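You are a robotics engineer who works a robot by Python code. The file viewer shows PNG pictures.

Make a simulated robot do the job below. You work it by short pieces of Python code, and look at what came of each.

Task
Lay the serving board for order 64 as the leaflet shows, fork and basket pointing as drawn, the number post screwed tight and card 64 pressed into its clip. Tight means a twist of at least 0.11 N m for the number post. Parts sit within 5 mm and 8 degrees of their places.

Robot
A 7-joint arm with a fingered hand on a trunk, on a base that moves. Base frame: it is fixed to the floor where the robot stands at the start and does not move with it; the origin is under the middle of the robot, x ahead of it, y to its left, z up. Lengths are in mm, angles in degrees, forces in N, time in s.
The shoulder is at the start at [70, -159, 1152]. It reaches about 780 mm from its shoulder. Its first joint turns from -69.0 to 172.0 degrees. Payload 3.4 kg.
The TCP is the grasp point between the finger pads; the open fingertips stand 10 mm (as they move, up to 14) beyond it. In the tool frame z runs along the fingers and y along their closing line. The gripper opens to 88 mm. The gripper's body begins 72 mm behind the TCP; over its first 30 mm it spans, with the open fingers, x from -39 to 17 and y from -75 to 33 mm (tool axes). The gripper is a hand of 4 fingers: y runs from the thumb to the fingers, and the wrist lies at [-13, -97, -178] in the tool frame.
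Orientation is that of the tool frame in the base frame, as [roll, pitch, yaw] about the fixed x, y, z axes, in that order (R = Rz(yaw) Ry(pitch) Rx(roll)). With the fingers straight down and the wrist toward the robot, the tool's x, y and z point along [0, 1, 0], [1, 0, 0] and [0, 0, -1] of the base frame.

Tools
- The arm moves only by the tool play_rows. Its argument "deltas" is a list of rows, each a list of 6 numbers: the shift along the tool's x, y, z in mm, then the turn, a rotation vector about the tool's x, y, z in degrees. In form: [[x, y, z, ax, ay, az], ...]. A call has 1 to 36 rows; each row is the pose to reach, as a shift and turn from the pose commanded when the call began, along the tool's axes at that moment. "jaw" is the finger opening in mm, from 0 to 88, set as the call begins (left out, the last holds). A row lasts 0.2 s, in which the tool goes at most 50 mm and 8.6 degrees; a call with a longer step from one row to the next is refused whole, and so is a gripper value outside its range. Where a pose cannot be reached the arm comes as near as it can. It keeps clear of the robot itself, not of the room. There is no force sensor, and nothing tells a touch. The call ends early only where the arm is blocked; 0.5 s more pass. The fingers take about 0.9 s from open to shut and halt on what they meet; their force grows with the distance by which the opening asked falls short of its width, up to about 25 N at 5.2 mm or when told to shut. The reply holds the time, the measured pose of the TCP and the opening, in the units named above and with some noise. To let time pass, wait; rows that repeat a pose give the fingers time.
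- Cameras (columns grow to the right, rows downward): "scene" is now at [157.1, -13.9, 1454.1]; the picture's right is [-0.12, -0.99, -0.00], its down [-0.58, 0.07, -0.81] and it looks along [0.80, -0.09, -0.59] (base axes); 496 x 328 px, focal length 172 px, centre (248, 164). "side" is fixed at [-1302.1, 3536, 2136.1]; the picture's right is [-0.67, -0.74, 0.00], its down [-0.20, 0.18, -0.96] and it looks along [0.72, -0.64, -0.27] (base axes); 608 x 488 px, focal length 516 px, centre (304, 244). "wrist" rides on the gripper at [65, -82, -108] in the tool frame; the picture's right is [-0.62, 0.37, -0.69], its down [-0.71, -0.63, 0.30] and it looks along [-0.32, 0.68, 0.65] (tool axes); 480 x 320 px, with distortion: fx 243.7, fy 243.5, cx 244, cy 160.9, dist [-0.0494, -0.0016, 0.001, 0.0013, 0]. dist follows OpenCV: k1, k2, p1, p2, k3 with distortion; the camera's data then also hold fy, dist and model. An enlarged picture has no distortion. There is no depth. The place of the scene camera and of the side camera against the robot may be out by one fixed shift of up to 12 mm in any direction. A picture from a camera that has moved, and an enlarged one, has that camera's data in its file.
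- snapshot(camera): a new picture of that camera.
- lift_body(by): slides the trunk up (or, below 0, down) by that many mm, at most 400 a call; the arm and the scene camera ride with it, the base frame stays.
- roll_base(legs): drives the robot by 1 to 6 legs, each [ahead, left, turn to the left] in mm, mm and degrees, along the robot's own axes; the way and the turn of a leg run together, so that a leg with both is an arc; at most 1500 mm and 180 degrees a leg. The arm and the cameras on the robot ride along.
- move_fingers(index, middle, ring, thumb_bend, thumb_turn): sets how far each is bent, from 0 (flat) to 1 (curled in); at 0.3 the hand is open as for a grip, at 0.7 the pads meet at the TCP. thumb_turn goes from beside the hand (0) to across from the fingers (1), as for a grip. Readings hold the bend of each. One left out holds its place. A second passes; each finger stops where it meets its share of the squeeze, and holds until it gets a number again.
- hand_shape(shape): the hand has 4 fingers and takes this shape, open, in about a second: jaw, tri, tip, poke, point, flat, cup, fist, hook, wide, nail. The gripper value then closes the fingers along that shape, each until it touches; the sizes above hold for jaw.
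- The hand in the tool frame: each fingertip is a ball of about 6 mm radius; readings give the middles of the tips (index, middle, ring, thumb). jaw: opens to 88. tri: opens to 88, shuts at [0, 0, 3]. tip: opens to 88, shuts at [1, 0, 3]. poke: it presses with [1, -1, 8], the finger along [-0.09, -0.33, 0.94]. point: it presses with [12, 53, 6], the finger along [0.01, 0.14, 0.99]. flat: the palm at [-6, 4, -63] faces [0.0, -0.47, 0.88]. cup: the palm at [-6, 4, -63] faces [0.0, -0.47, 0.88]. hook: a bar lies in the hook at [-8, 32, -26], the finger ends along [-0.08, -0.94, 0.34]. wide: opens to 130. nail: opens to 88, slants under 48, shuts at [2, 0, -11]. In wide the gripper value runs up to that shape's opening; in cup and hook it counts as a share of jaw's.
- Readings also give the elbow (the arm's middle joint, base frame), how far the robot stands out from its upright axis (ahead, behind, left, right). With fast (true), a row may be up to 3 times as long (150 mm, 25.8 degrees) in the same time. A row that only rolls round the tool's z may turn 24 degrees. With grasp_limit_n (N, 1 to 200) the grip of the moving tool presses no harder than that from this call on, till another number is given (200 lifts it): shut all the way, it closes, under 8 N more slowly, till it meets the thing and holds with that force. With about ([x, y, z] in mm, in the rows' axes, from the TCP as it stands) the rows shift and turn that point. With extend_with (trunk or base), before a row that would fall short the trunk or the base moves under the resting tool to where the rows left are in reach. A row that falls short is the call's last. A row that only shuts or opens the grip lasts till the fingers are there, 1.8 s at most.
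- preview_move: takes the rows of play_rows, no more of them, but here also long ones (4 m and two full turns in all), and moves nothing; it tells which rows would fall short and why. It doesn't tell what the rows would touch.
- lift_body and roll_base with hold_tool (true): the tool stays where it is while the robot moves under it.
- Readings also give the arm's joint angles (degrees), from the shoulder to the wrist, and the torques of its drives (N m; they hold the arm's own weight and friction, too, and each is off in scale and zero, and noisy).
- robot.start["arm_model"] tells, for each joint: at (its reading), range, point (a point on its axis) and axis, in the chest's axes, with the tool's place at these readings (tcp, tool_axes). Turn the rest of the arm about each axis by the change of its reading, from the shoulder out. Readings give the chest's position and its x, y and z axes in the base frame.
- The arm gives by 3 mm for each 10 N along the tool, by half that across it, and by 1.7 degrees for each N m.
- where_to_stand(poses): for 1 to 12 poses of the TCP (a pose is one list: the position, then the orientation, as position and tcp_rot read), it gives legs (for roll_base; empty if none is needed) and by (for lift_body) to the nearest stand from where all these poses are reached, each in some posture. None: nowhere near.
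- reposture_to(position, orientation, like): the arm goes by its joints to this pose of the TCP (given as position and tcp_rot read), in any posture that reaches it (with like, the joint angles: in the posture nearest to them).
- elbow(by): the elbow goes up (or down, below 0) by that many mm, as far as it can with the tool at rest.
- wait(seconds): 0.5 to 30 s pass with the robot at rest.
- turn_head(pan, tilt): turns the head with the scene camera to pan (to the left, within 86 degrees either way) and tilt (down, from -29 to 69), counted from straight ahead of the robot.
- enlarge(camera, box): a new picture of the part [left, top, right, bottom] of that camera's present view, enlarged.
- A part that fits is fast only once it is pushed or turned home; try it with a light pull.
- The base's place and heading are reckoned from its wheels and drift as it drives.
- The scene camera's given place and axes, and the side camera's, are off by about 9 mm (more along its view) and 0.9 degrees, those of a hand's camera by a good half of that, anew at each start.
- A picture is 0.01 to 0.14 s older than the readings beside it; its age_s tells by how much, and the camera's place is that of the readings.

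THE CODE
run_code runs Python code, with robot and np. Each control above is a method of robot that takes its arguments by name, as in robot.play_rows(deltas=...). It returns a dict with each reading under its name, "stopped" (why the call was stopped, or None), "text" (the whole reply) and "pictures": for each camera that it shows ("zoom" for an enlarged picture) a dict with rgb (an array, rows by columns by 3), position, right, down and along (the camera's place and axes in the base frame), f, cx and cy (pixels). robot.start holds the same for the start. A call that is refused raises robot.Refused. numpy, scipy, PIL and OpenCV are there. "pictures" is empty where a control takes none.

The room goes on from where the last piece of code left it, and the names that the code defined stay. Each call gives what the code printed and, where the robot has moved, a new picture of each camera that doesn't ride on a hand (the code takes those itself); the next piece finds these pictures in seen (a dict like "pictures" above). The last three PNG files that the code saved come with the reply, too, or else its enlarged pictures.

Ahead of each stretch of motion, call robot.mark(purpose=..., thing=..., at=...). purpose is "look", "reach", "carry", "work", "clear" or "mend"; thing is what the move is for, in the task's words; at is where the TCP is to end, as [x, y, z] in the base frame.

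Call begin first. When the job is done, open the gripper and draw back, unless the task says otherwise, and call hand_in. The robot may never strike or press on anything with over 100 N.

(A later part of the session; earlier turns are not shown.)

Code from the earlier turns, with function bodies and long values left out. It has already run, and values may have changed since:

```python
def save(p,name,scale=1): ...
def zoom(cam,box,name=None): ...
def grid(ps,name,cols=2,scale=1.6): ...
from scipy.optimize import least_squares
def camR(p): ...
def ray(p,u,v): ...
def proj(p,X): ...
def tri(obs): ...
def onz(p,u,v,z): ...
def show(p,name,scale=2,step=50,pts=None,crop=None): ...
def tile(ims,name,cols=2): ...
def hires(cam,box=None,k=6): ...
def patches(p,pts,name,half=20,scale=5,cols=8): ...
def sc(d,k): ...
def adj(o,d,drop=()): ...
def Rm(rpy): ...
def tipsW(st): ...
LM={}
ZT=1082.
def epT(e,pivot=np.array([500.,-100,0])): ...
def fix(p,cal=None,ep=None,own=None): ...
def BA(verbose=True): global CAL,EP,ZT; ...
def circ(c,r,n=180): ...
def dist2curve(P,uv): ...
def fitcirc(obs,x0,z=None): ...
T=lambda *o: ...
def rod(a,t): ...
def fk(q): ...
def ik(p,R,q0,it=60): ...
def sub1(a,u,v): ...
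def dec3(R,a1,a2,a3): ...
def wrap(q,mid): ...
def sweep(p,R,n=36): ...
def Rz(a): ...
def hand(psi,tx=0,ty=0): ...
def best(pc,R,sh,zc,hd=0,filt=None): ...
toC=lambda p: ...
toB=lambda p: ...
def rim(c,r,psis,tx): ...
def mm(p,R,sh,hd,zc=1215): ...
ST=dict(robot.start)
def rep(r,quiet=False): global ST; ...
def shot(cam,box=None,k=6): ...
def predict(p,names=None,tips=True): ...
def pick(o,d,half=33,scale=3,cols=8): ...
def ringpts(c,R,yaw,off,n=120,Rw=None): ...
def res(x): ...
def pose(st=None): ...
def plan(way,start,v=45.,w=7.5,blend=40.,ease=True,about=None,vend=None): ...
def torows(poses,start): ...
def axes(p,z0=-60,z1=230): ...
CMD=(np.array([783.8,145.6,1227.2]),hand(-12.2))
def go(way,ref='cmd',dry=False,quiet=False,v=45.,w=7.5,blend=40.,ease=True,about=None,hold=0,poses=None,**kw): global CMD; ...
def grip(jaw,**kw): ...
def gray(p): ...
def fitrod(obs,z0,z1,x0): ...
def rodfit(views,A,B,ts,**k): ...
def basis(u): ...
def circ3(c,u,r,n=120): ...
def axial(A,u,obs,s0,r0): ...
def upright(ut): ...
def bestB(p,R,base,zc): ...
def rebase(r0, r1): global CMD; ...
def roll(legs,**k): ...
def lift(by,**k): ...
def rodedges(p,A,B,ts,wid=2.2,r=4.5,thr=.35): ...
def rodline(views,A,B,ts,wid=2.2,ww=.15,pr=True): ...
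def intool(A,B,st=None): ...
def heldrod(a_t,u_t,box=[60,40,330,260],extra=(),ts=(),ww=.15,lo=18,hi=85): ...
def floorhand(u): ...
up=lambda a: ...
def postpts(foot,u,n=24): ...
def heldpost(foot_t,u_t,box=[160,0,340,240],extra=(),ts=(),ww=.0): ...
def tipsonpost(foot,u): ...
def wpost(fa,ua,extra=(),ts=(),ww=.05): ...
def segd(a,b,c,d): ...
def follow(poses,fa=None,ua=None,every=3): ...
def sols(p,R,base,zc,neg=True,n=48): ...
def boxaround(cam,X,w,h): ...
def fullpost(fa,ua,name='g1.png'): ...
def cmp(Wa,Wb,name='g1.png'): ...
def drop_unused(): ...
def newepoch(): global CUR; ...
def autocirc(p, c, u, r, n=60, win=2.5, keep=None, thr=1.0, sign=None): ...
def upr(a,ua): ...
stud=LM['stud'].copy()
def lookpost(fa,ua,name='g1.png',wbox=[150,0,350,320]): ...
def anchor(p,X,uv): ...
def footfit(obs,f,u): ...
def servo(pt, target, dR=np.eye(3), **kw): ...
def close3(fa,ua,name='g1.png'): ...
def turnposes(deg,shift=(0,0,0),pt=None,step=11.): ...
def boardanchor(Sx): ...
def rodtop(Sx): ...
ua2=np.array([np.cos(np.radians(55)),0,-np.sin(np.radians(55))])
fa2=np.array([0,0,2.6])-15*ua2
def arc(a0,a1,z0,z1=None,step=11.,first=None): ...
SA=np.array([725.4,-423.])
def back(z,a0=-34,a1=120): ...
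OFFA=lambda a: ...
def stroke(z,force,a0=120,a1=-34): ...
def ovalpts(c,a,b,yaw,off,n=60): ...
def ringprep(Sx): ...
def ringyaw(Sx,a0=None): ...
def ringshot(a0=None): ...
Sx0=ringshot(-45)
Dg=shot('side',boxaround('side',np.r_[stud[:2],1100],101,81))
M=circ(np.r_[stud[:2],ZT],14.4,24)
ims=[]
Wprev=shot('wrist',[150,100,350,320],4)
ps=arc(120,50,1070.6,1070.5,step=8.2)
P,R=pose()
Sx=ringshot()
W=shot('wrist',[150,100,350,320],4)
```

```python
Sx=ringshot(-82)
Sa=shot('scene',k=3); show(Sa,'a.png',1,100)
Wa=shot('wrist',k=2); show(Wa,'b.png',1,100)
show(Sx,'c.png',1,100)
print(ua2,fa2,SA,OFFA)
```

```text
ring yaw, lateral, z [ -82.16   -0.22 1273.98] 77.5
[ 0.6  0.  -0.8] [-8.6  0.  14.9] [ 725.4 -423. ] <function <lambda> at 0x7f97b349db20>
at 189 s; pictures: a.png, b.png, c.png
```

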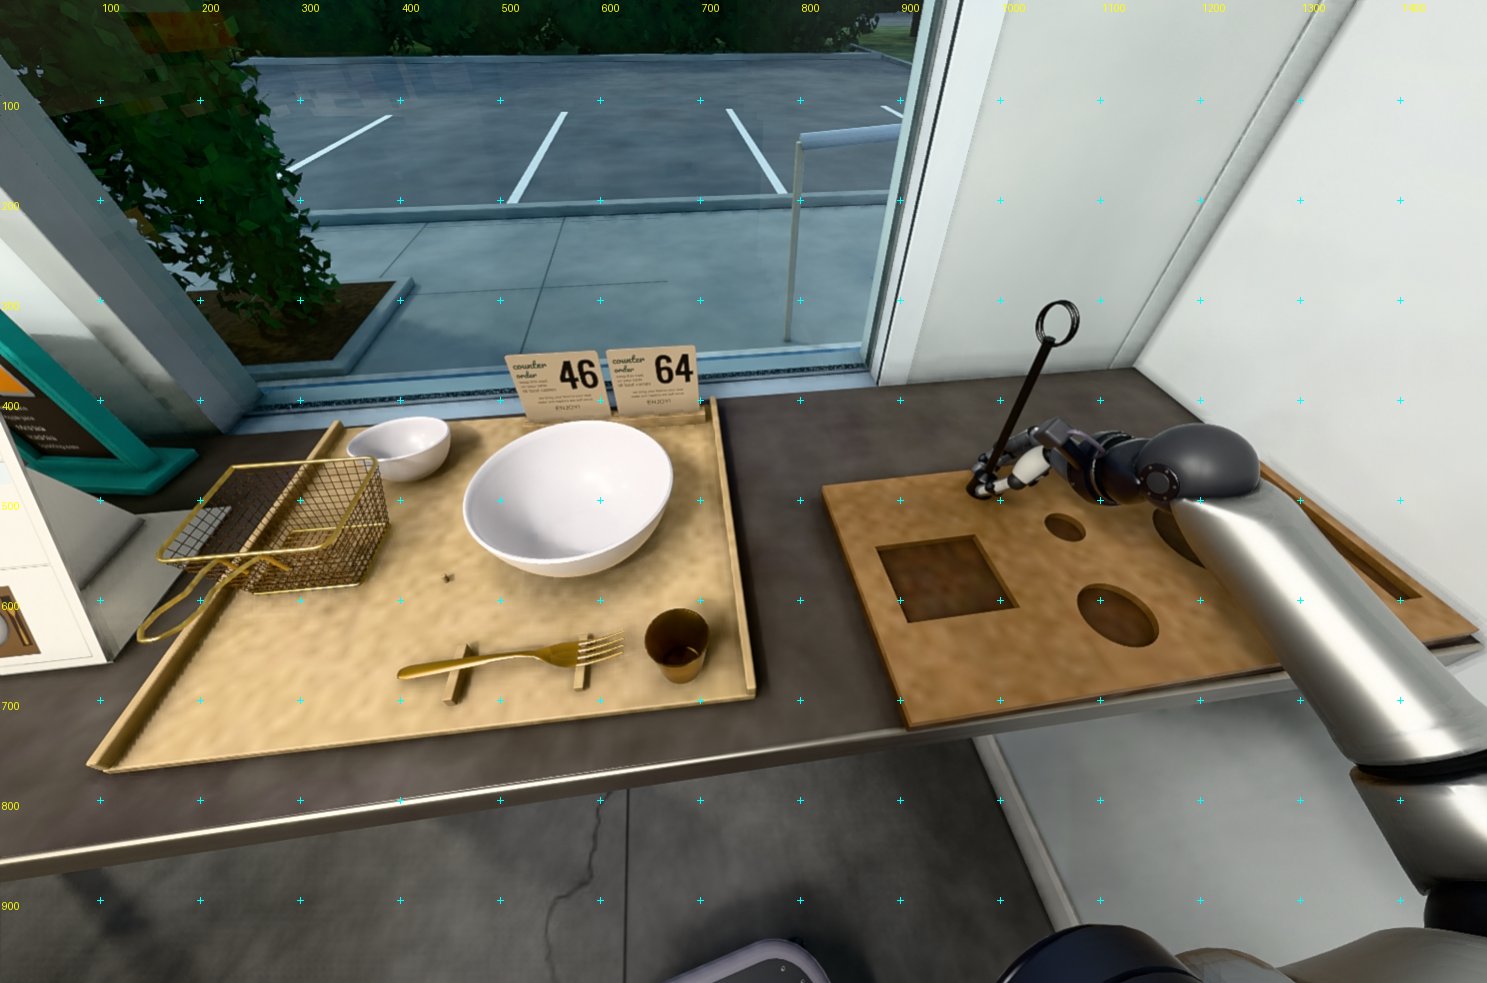

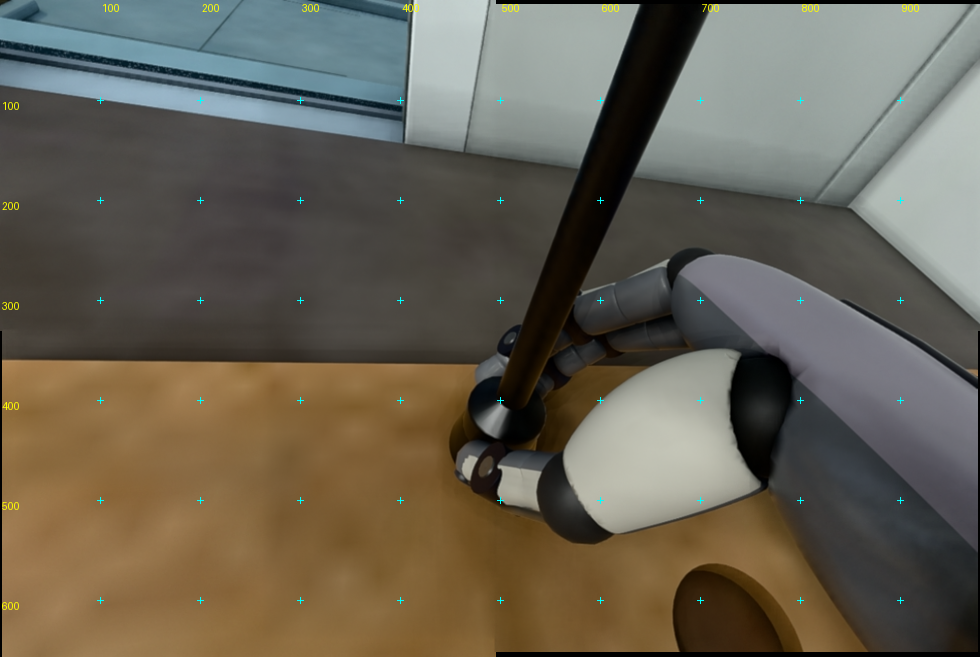

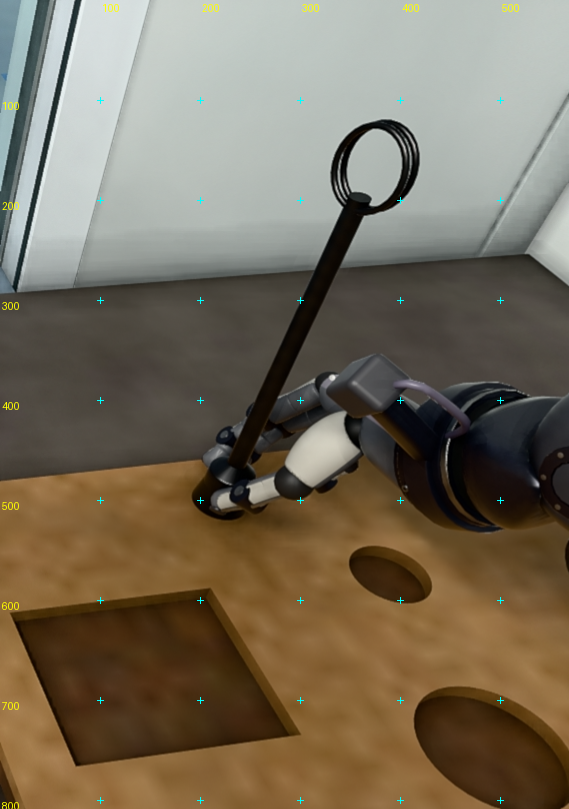

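```python
r=robot.snapshot(camera='wrist'); print({k:v for k,v in r.items() if k!='pictures'})
```

```text
{'stopped': None, 'text': 'taken', 'taken': ''}
at 189 s; pictures: none, as the robot has not moved
```

```python
robot.mark(purpose='work',thing='number post',at=[725,-422,1088])
tq0=np.array(ST['joint torques']); q0_=np.array(ST['joint angles'])
ps=turnposes(-20,pt=fa2,step=6.)
r=go(None,poses=[CMD]+ps,jaw=0,grasp_limit_n=23)
print(ST['joint torques'],ST['joint angles'],ST['fingertips'])
tq1=np.array(ST['joint torques']); q1_=np.array(ST['joint angles'])
Sy=ringshot(-85); show(Sy,'c.png',1,100)
Wa=shot('wrist',k=2); show(Wa,'b.png',1,100)
```

```text
{'time': 190.9, 'position': [725.0, -421.7, 1087.1], 'tcp_rot': [178.9, -35.6, 30.6], 'width': 11.4, 'bend': [0.72, 0.63, 1.0, 0.66, 0.99], 'fingertips': [[6.3, 3.3, 1.7], [-6.6, 13.8, 3.5], [-20.8, -3.1, -56.2], [4.8, -4.6, 0.0]], 'joint angles': [139.7, 109.9, 52.4, 118.9, -128.6, -65.4, 87.9], 'joint torques': [1.3, -6.8, 5.3, -0.26, -0.7, -0.68, -0.07], 'elbow': [295.4, -430.4, 1145.9], 'chest position': [260.7, -0.1, 1215.6], 'robot x, y, heading': [260.2, -1.7, 0.2]}
meas-cmd [ 3.21 -1.98 -1.03] [-0.47 -0.97 -0.04]
[1.3, -6.8, 5.3, -0.26, -0.7, -0.68, -0.07] [139.7, 109.9, 52.4, 118.9, -128.6, -65.4, 87.9] [[6.3, 3.3, 1.7], [-6.6, 13.8, 3.5], [-20.8, -3.1, -56.2], [4.8, -4.6, 0.0]]
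ring yaw, lateral, z [-113.93   -2.71 1264.71] 1499.5
at 191 s; pictures: scene, side, c.png, b.png
```

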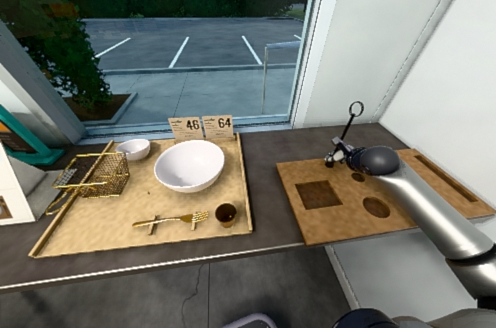

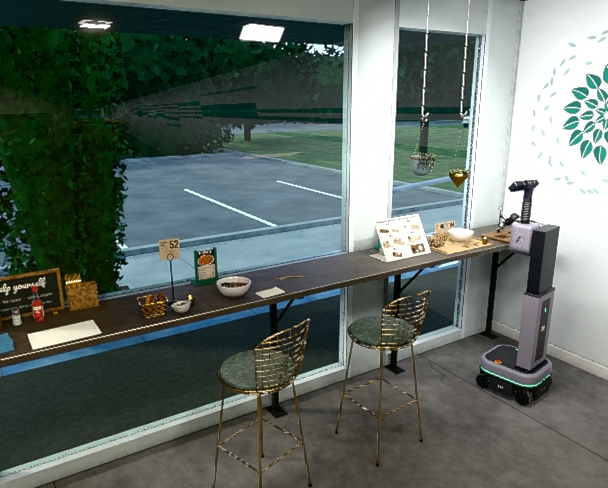

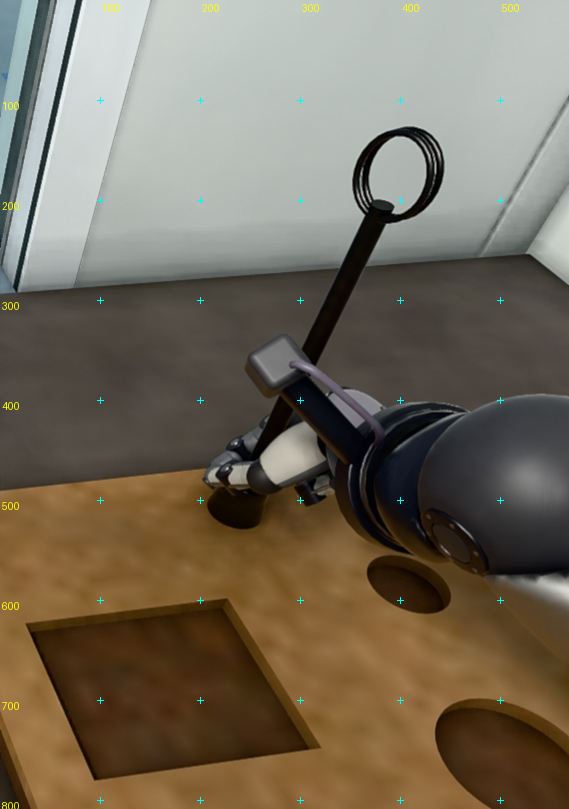

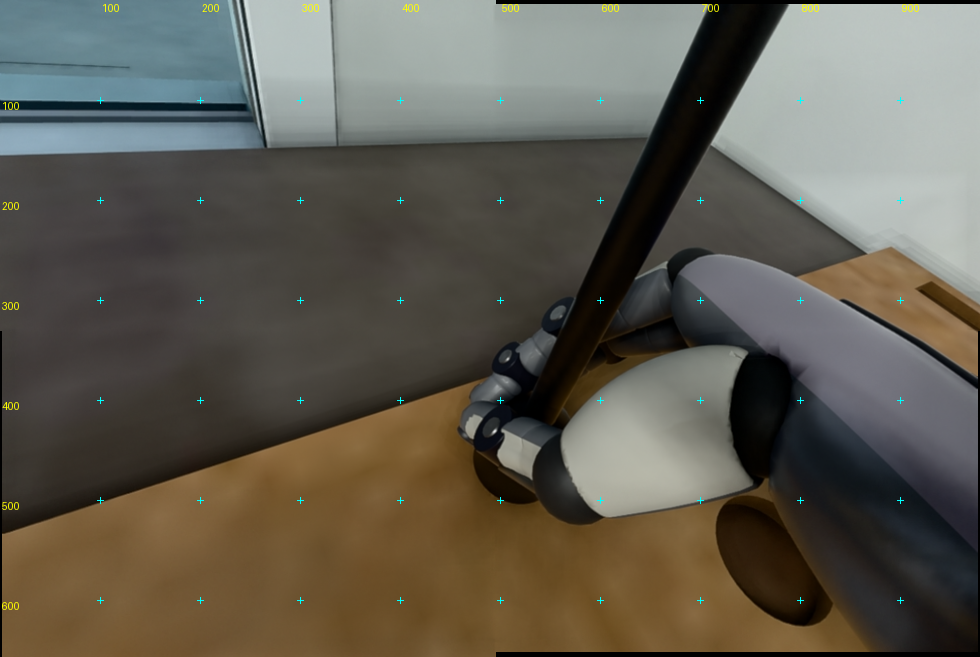

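```python
print({k:np.round(v,1).tolist() for k,v in LM.items()})
Sb=shot('scene',k=3); show(Sb,'a.png',1,100)
```

```text
{'bFL': [520.8, -214.4, 1070.7], 'bBL': [786.5, -255.0, 1070.7], 'bBR': [703.7, -785.6, 1070.7], 'bFR': [438.5, -745.5, 1070.7], 'rBL': [688.5, -270.1, 1070.8], 'rBR': [671.7, -378.8, 1070.8], 'rFR': [582.9, -365.4, 1070.8], 'rFL': [599.7, -256.8, 1070.7], 'sBL': [673.7, -739.2, 1070.7], 'sBR': [669.4, -766.7, 1070.8], 'sFR': [477.1, -737.9, 1070.8], 'sFL': [481.4, -709.7, 1070.8], 'stud': [725.4, -421.9, 1081.0], 'c46TL': [1003.4, 63.3, 1172.2], 'c46TR': [983.2, -39.8, 1172.4], 'c64TL': [981.6, -50.2, 1172.1], 'c64TR': [961.6, -153.3, 1172.2], 'wallB': [906.0, -842.8, 1049.5], 'trayFR': [583.6, -105.4, 1056.9], 'ring': [786.3, 149.0, 1281.5], 'hR': [955.0, -159.5, 1074.1], 'railB': [994.1, -183.3, 1071.7], 'rest2B': [678.2, 21.9, 1066.6], 'rest2F': [628.2, 30.4, 1069.0], 'rest1F': [649.8, 132.5, 1069.5], 'rest1B': [697.9, 123.1, 1070.8]}
at 191 s; pictures: a.png
```

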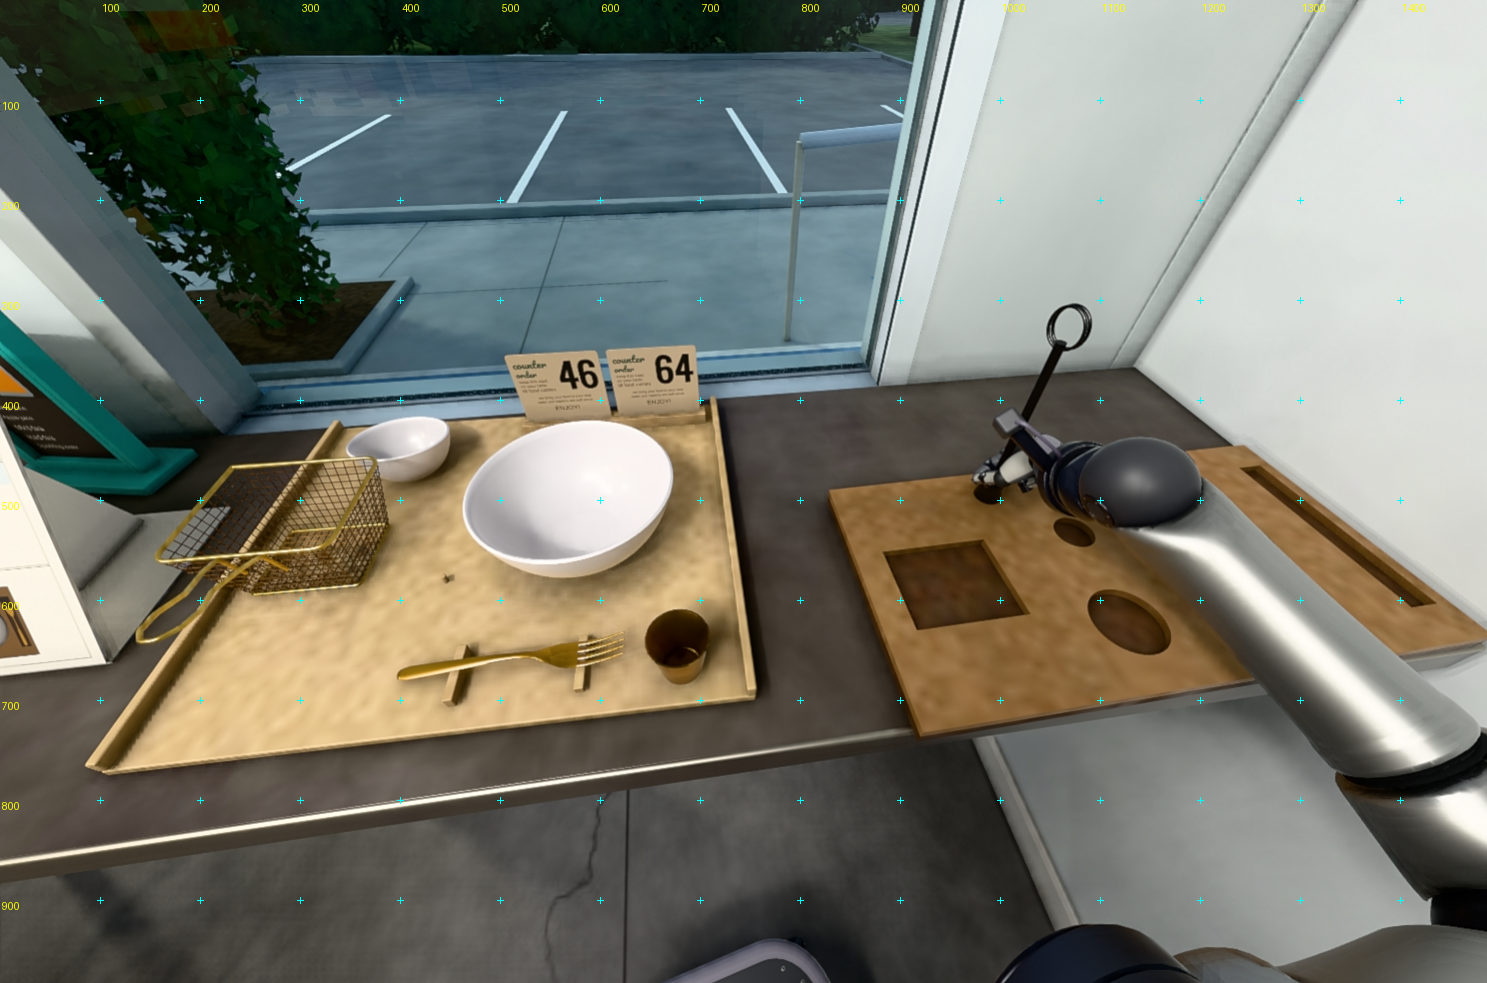

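```python
from scipy.ndimage import map_coordinates, gaussian_filter
BN=['bFL','bBL','bBR','bFR','rBL','rBR','rFR','rFL','sBL','sBR','sFR','sFL','stud']
LM0={k:v.copy() for k,v in LM.items()}
Bc=np.mean([LM0[n] for n in BN[:4]],0)
def bT(x,P): # board motion x=(dx,dy,dyaw)
    P=np.atleast_2d(P); return (P-Bc)@Rz(x[2]).T+Bc+[x[0],x[1],0]
def seg_pts(a,b,n): 
    t=np.linspace(.08,.92,n)[:,None]; d=(b-a)/np.linalg.norm(b-a); return a+(b-a)*t,np.tile([d[1],-d[0],0],(n,1))
def edgeobs(p,P,N,rng=4.,thr=6,sig=1.0):
    q=fix(p); g=gaussian_filter(p['rgb'].astype(float),(sig,sig,0)); H,W=g.shape[:2]; out=[]
    uv=proj(q,P); T=np.cross(N,[0,0,1.]); tv=proj(q,P+T)-uv; tv/=np.linalg.norm(tv,axis=1)[:,None]; nv=np.c_[tv[:,1],-tv[:,0]]
    s=np.arange(-rng,rng+.01,.25)
    for i in range(len(P)):
        if not(rng+3<uv[i,0]<W-rng-3 and rng+3<uv[i,1]<H-rng-3): continue
        pr=0
        for k in(-2,-1,0,1,2):
            xy=uv[i]+s[:,None]*nv[i]+k*tv[i]; pr=pr+np.stack([map_coordinates(g[...,c],[xy[:,1],xy[:,0]],order=1) for c in range(3)],1)/5
        d=np.linalg.norm(np.gradient(pr,axis=0),axis=1)*4; j=d.argmax()
        if d[j]>thr and 1<j<len(s)-2:
            w=d[max(0,j-4):j+5]**4; out.append((i,uv[i]+nv[i]*(w@s[max(0,j-4):j+5]/w.sum()),nv[i]))
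    return out
def boardfit(p,x0,rngs=(8,4,3),edges=None):
    E=edges or [('bFL','bBL',14),('bBL','bBR',24),('rBL','rBR',8),('rBR','rFR',8),('rFR','rFL',8),('rFL','rBL',8),('sBR','sFR',10),('sFL','sBL',10),('bBR','bFR',8)]
    PN=[seg_pts(LM0[a],LM0[b],n) for a,b,n in E]; P=np.vstack([a for a,b in PN]); N=np.vstack([b for a,b in PN]); x=np.array(x0,float); q=fix(p)
    for rg in rngs:
        ob=edgeobs(p,bT(x,P),N@Rz(x[2]).T,rg); I=[o[0] for o in ob]; U=np.array([o[1] for o in ob]); V=np.array([o[2] for o in ob])
        f=lambda x:((proj(q,bT(x,P[I]))-U)*V).sum(1); s=least_squares(f,x,loss='cauchy',f_scale=.5); x=s.x
    return x,len(I),np.median(np.abs(s.fun))
with np.printoptions(precision=2):
    print(boardfit(Sa,[0,0,0])); xb=boardfit(Sb,[-9,-7,0]); print(xb)
    print(Sa['position'],Sb['position'])
show(Sb,'a.png',2,0,pts=proj(fix(Sb),bT(xb[0],[LM0[n] for n in BN])),crop=(780,280,1487,780))
```

```text
(array([1.28, 0.14, 0.24]), 68, np.float64(0.19164135180963954))
(array([-6.96, -4.07,  0.19]), 78, np.float64(0.19238526716583038))
[ 403.2  -30.8 1499.7] [ 404.3  -30.8 1499.6]
at 191 s; pictures: a.png
```

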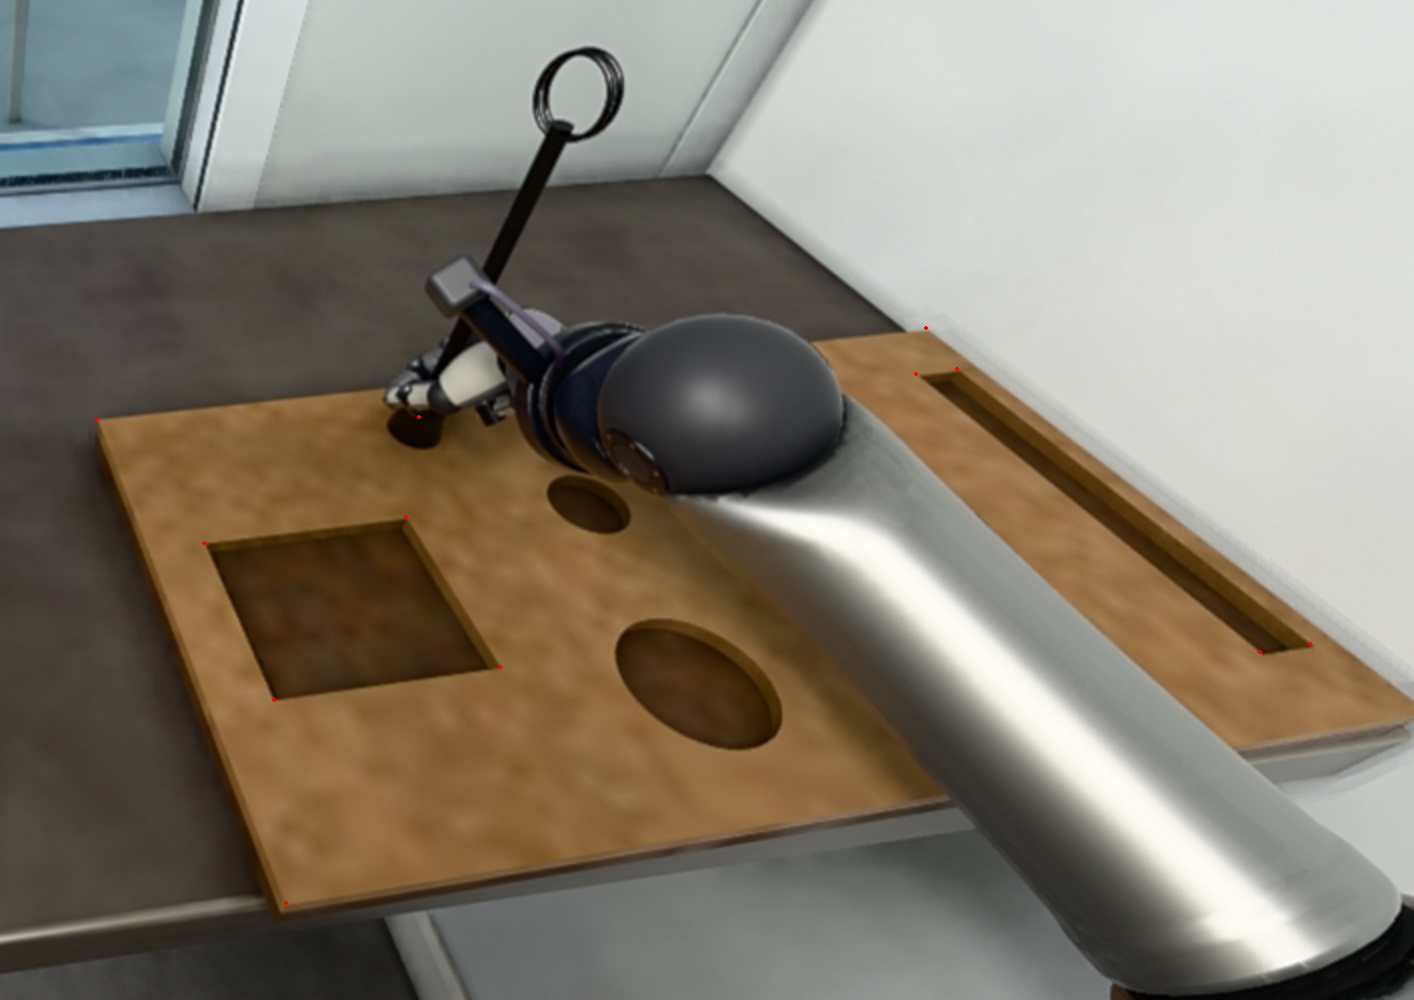

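```python
XB=np.array([-7.5,-4.1,.19])
for n in BN: LM[n]=bT(XB,LM0[n])[0]
stud=LM['stud'].copy(); print(stud)
print(boardanchor(Sy)); print(ringyaw(Sy,-90))
Sz=ringshot(-90)
ring=fix(Sy); x=ringyaw(Sy,-90)[0]
c=np.r_[stud[:2],1274.]
show(Sy,'c.png',5,0,pts=np.vstack([proj(fix(Sy),ovalpts(c,16.3,18.4,x[0],o,40)) for o in(-2.78,2.78)]),crop=(320,100,480,260))
```

```text
[ 717.6 -425.6 1081. ]
[array([-0.3, -0. , -0.2]), array([-0.1, -0.1, -0. ])]
(array([ -82. ,   -0.6, 1273.9]), np.float64(86.1))
ring yaw, lateral, z [ -82.02   -0.55 1273.91] 86.1
at 191 s; pictures: c.png
```

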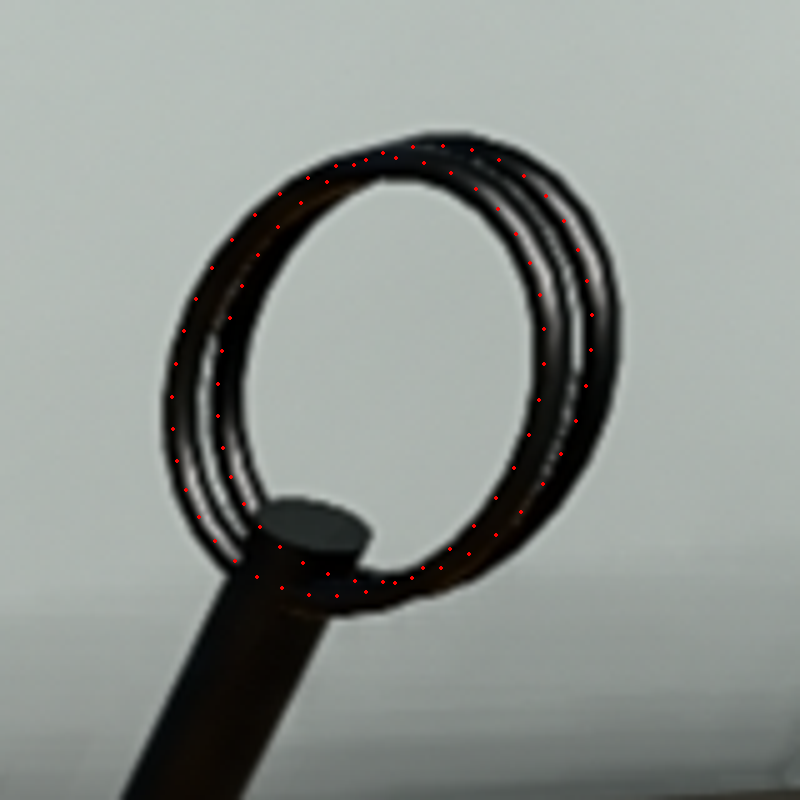

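```python
SA=SA+(LM['stud']-LM0['stud'])[:2]; print(SA,OFFA(30))
robot.mark(purpose='mend',thing='number post',at=[718,-426,1086])
R_=upr(30,ua2); tgt=np.r_[SA,1069.]-OFFA(30)-R_@fa2; print(tgt,CMD[0])
go(None,poses=[CMD,CMD]+plan([(tgt,R_)],CMD,v=5),jaw=44,grasp_limit_n=20)
P,R=pose(); print('foot point',P+R@fa2)
Wb=shot('wrist',[170,120,350,280],5); show(Wb,'b.png',1,100,pts=axes(Wb) if False else None)
Sy=ringshot(-82); show(Sy,'c.png',3,0,crop=(150,380,400,580))
```

```text
[ 717.6 -426.7] [ 1.9 -4.3 -0.1]
[ 714.4 -423.2 1086.2] [ 721.8 -419.7 1088.1]
{'time': 193.9, 'position': [715.8, -426.6, 1084.4], 'tcp_rot': [-179.9, -35.0, 29.8], 'width': 44.1, 'bend': [0.5, 0.5, 0.95, 0.5, 1.0], 'fingertips': [[7.2, 28.0, 3.3], [-7.9, 28.4, 3.3], [-20.8, -5.8, -47.6], [0.0, -28.7, 2.9]], 'joint angles': [139.3, 111.5, 53.4, 119.1, -127.7, -66.3, 86.1], 'joint torques': [2.75, -10.81, 5.73, 0.94, -0.35, 0.4, 0.02], 'elbow': [287.4, -424.0, 1143.4], 'chest position': [259.5, -2.7, 1214.9], 'robot x, y, heading': [260.2, -1.7, 0.2]}
meas-cmd [ 1.37 -3.42 -1.83] [ 0.07  0.04 -0.14]
foot point [ 717.1 -425.8 1067.3]
ring yaw, lateral, z [ -82.01   -0.3  1274.1 ] 90.2
at 194 s; pictures: scene, side, b.png, c.png
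```

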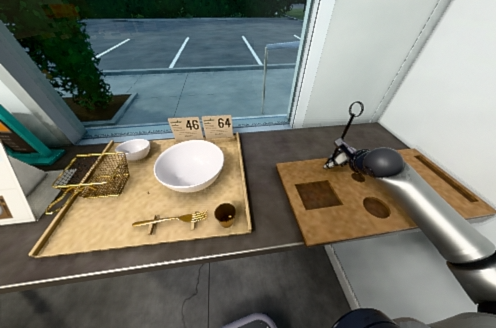

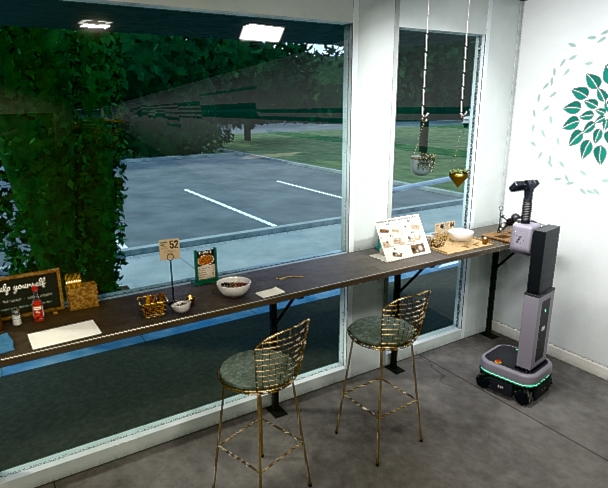

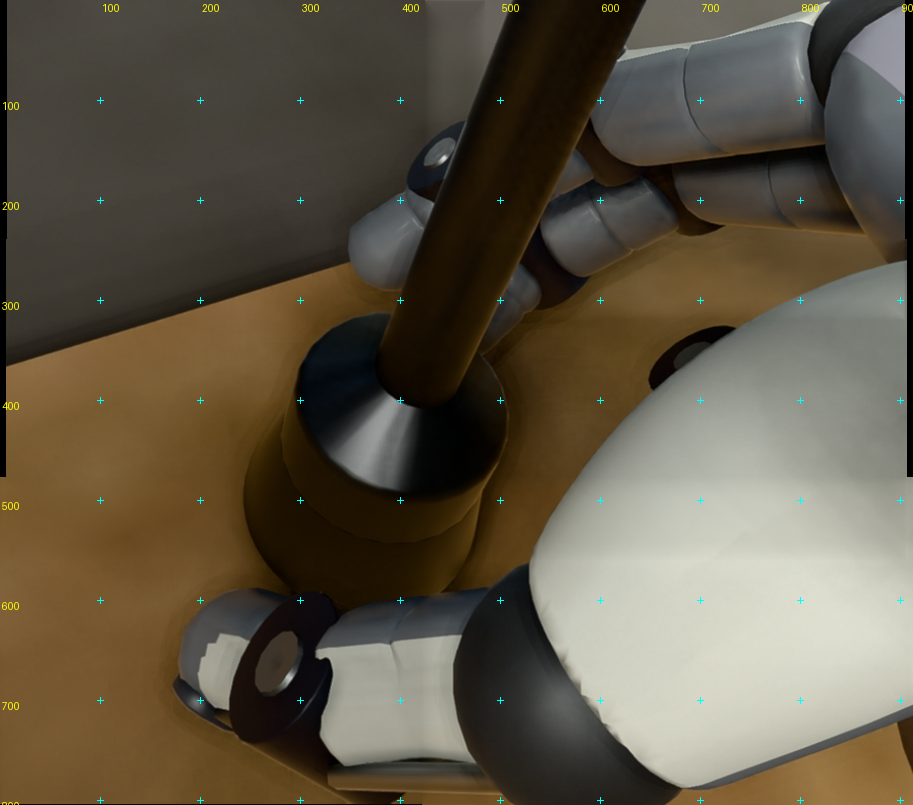

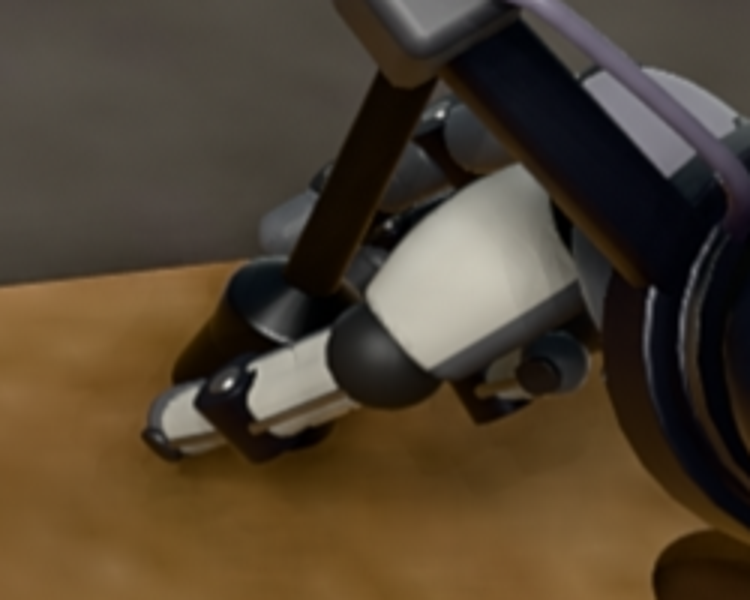

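```python
robot.mark(purpose='work',thing='number post',at=[716,-426,1085])
grip(0,grasp_limit_n=20); print(ST['joint torques']); ft=np.array(ST['fingertips']); tqa=np.array(ST['joint torques'])
Wc=shot('wrist',[170,120,350,280],5); show(Wc,'a.png',1,100)
ok=abs(ft[3,0])<2.5 and ft[0,1]-ft[3,1]>27 and ft[1,1]-ft[3,1]>27
print(ok)
if ok:
    go(None,poses=turnposes(-16,pt=fa2,step=5.5)); print(ST['joint torques'])
    Wd=shot('wrist',[170,120,350,280],5); show(Wd,'b.png',1,100)
Sy=ringshot(-84); show(Sy,'c.png',1,0)
Sb=shot('scene',[260,120,496,260],3); print(boardfit(Sb,XB))
```

```text
{'time': 195.6, 'position': [717.1, -426.1, 1084.5], 'tcp_rot': [-179.9, -35.0, 29.8], 'width': 19.7, 'bend': [0.64, 0.59, 0.96, 0.61, 1.0], 'fingertips': [[6.7, 12.7, 2.5], [-6.9, 17.6, 2.6], [-21.7, -5.8, -48.9], [0.2, -16.1, 1.4]], 'joint angles': [139.3, 111.5, 53.3, 119.2, -127.7, -66.3, 86.2], 'joint torques': [2.41, -10.22, 6.18, 1.03, -0.54, 0.26, -0.02], 'elbow': [287.4, -424.0, 1143.4], 'chest position': [259.6, -2.4, 1214.9], 'robot x, y, heading': [260.2, -1.7, 0.2]}
meas-cmd [ 2.67 -2.92 -1.73] [ 0.07  0.04 -0.14]
[2.41, -10.22, 6.18, 1.03, -0.54, 0.26, -0.02]
True
{'time': 196.9, 'position': [719.8, -424.9, 1085.3], 'tcp_rot': [179.9, -35.2, 14.3], 'width': 16.5, 'bend': [0.67, 0.59, 1.0, 0.63, 1.0], 'fingertips': [[7.0, 10.7, 3.0], [-6.9, 17.6, 2.6], [-21.7, -2.5, -54.6], [-1.1, -13.1, 1.7]], 'joint angles': [139.4, 106.0, 49.5, 122.9, -138.4, -76.7, 109.1], 'joint torques': [2.82, -8.67, 5.99, -0.31, -1.1, -0.66, 0.05], 'elbow': [311.1, -433.1, 1163.3], 'chest position': [260.7, -1.7, 1215.5], 'robot x, y, heading': [260.3, -1.6, 0.2]}
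meas-cmd [ 5.52 -2.1  -0.93] [-0.03 -0.21  0.24]
[2.82, -8.67, 5.99, -0.31, -1.1, -0.66, 0.05]
ring yaw, lateral, z [ -81.98   -0.44 1274.09] 88.2
(array([-9.2, -5.2,  0.2]), 78, np.float64(0.16256210744220906))
at 197 s; pictures: scene, side, a.png, b.png, c.png
```

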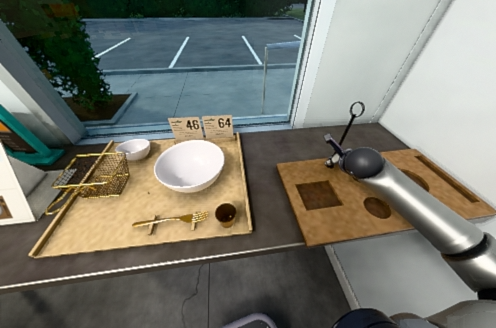

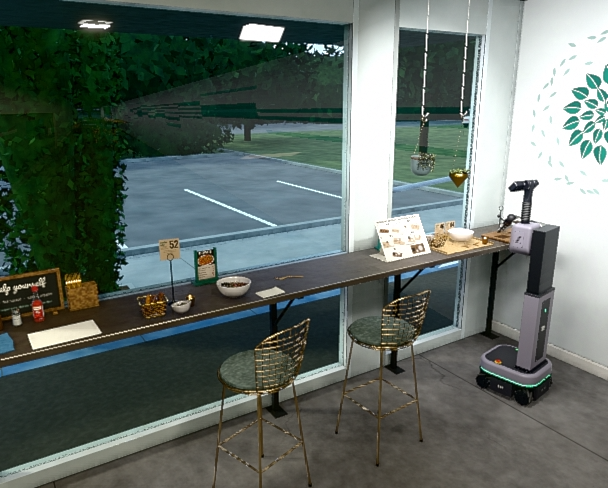

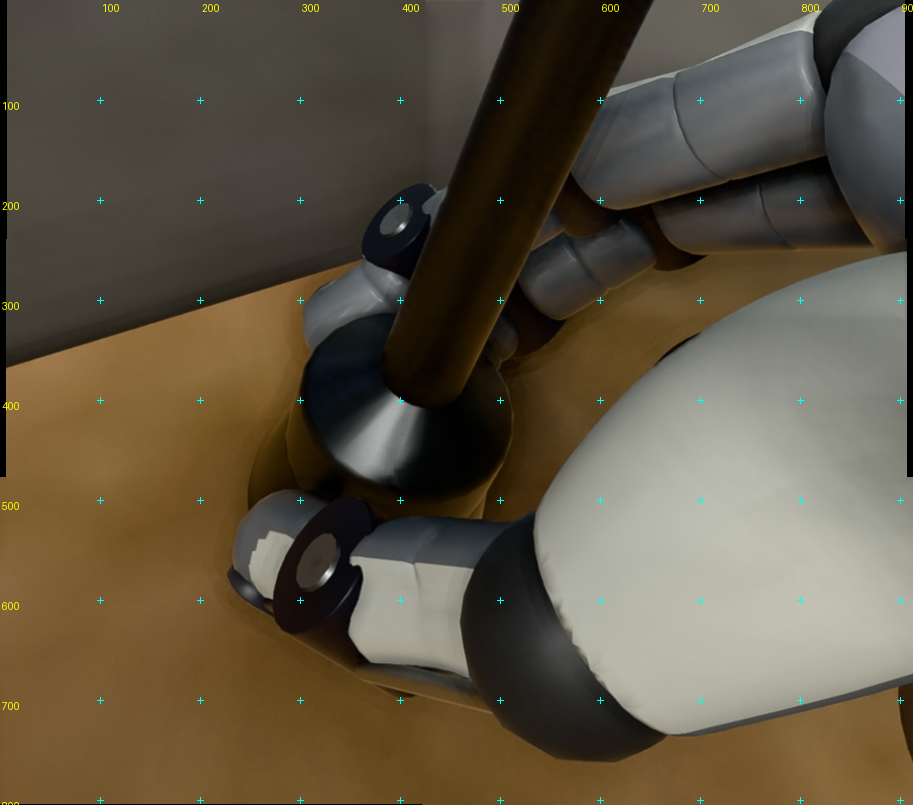

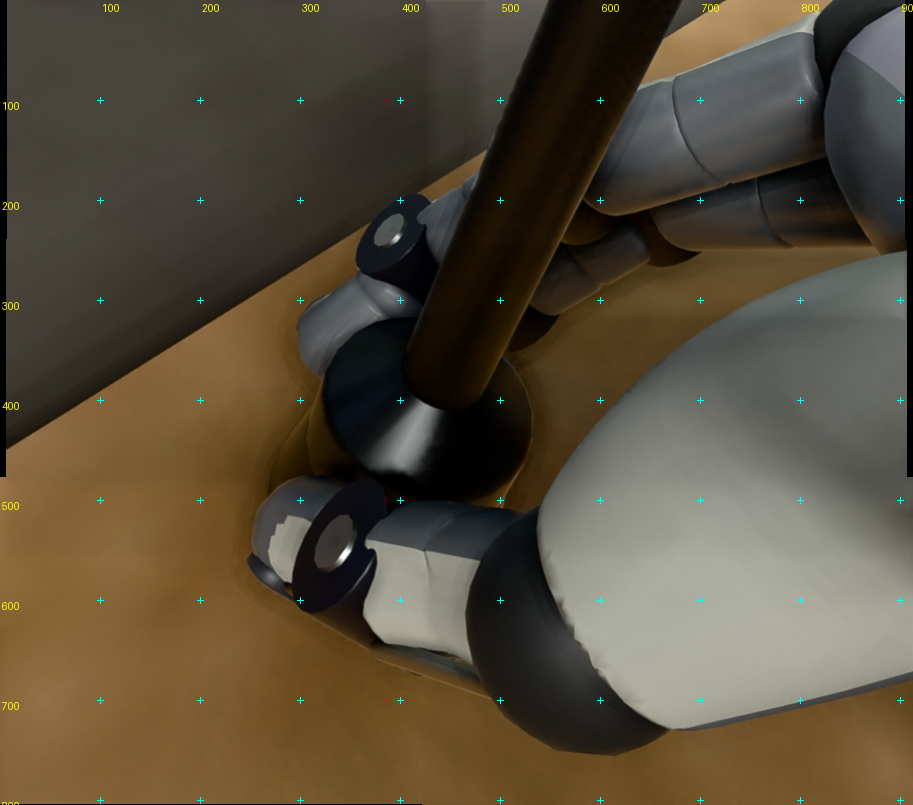

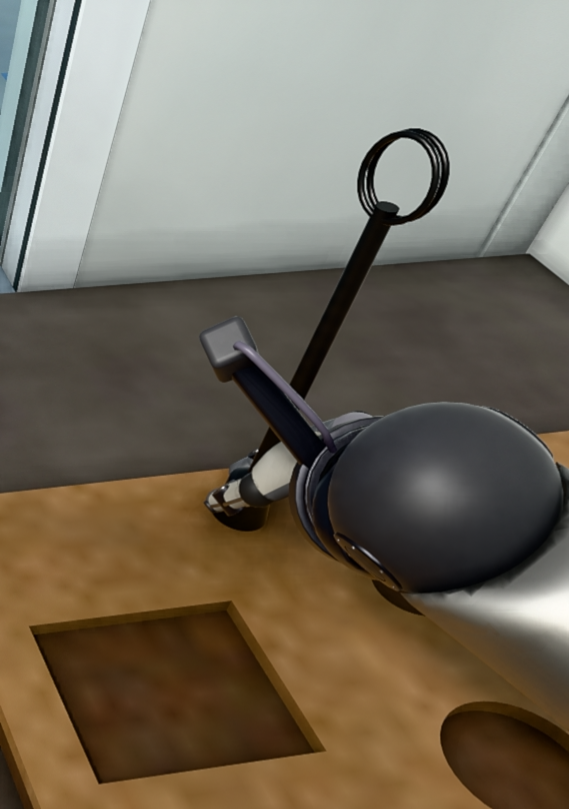

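```python
XB=np.array([-9.5,-5.2,.2])
for n in BN: LM[n]=bT(XB,LM0[n])[0]
stud=LM['stud'].copy(); print(stud)
C1=shot('scene',[160,105,245,165],6); 
o=predict(C1,['c64TL','c64TR','c46TL','c46TR','hR','railB'],False); show(C1,'a.png',2.5,50,pts=list(o.values()))
base=ST['robot x, y, heading']; zc=ST['chest position'][2]
cm=(LM['c64TL']+LM['c64TR'])/2
for ty in(-40,-20,0,20,40):
    for tx in (0,):
        a=bestB(cm+[0,0,-14],hand(-11,tx,ty),base,zc); b=bestB(np.r_[stud[:2],1350],hand(-82,tx,ty),base,zc); c=bestB(np.r_[stud[:2],1400],hand(-82,tx,ty),base,zc); d=bestB(np.r_[stud[:2],1370],hand(98,tx,ty),base,zc)
        print(ty,*[None if e is None else (round(e[0]),e[1].round().tolist()) for e in(a,b,c,d)],sep='\n   ')
```

```text
[ 715.6 -426.7 1081. ]
-40
   None
   (8, [124.0, 6.0, -73.0, 21.0, 3.0, -107.0, 18.0])
   None
   (8, [158.0, 48.0, 11.0, 33.0, 2.0, -107.0, -128.0])
-20
   None
   (25, [145.0, 2.0, -41.0, 49.0, -18.0, -89.0, 39.0])
   (8, [134.0, 10.0, -66.0, 16.0, 5.0, -107.0, 28.0])
   None
0
   (35, [106.0, 12.0, 78.0, 37.0, -96.0, -68.0, 39.0])
   (16, [109.0, -7.0, -128.0, 68.0, 77.0, -97.0, 9.0])
   (18, [148.0, -5.0, -62.0, 52.0, 10.0, -82.0, 35.0])
   None
20
   (48, [102.0, 25.0, 89.0, 50.0, -93.0, -59.0, 45.0])
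   (13, [106.0, -10.0, -129.0, 85.0, 92.0, -94.0, 9.0])
   (16, [115.0, -7.0, -129.0, 73.0, 88.0, -96.0, 14.0])
   None
40
   (56, [109.0, 33.0, 66.0, 58.0, -59.0, -36.0, 41.0])
   (15, [-23.0, 101.0, -113.0, 101.0, 64.0, 100.0, -78.0])
   (18, [-9.0, 111.0, -128.0, 91.0, 72.0, 97.0, -80.0])
   None
at 197 s; pictures: a.png
```

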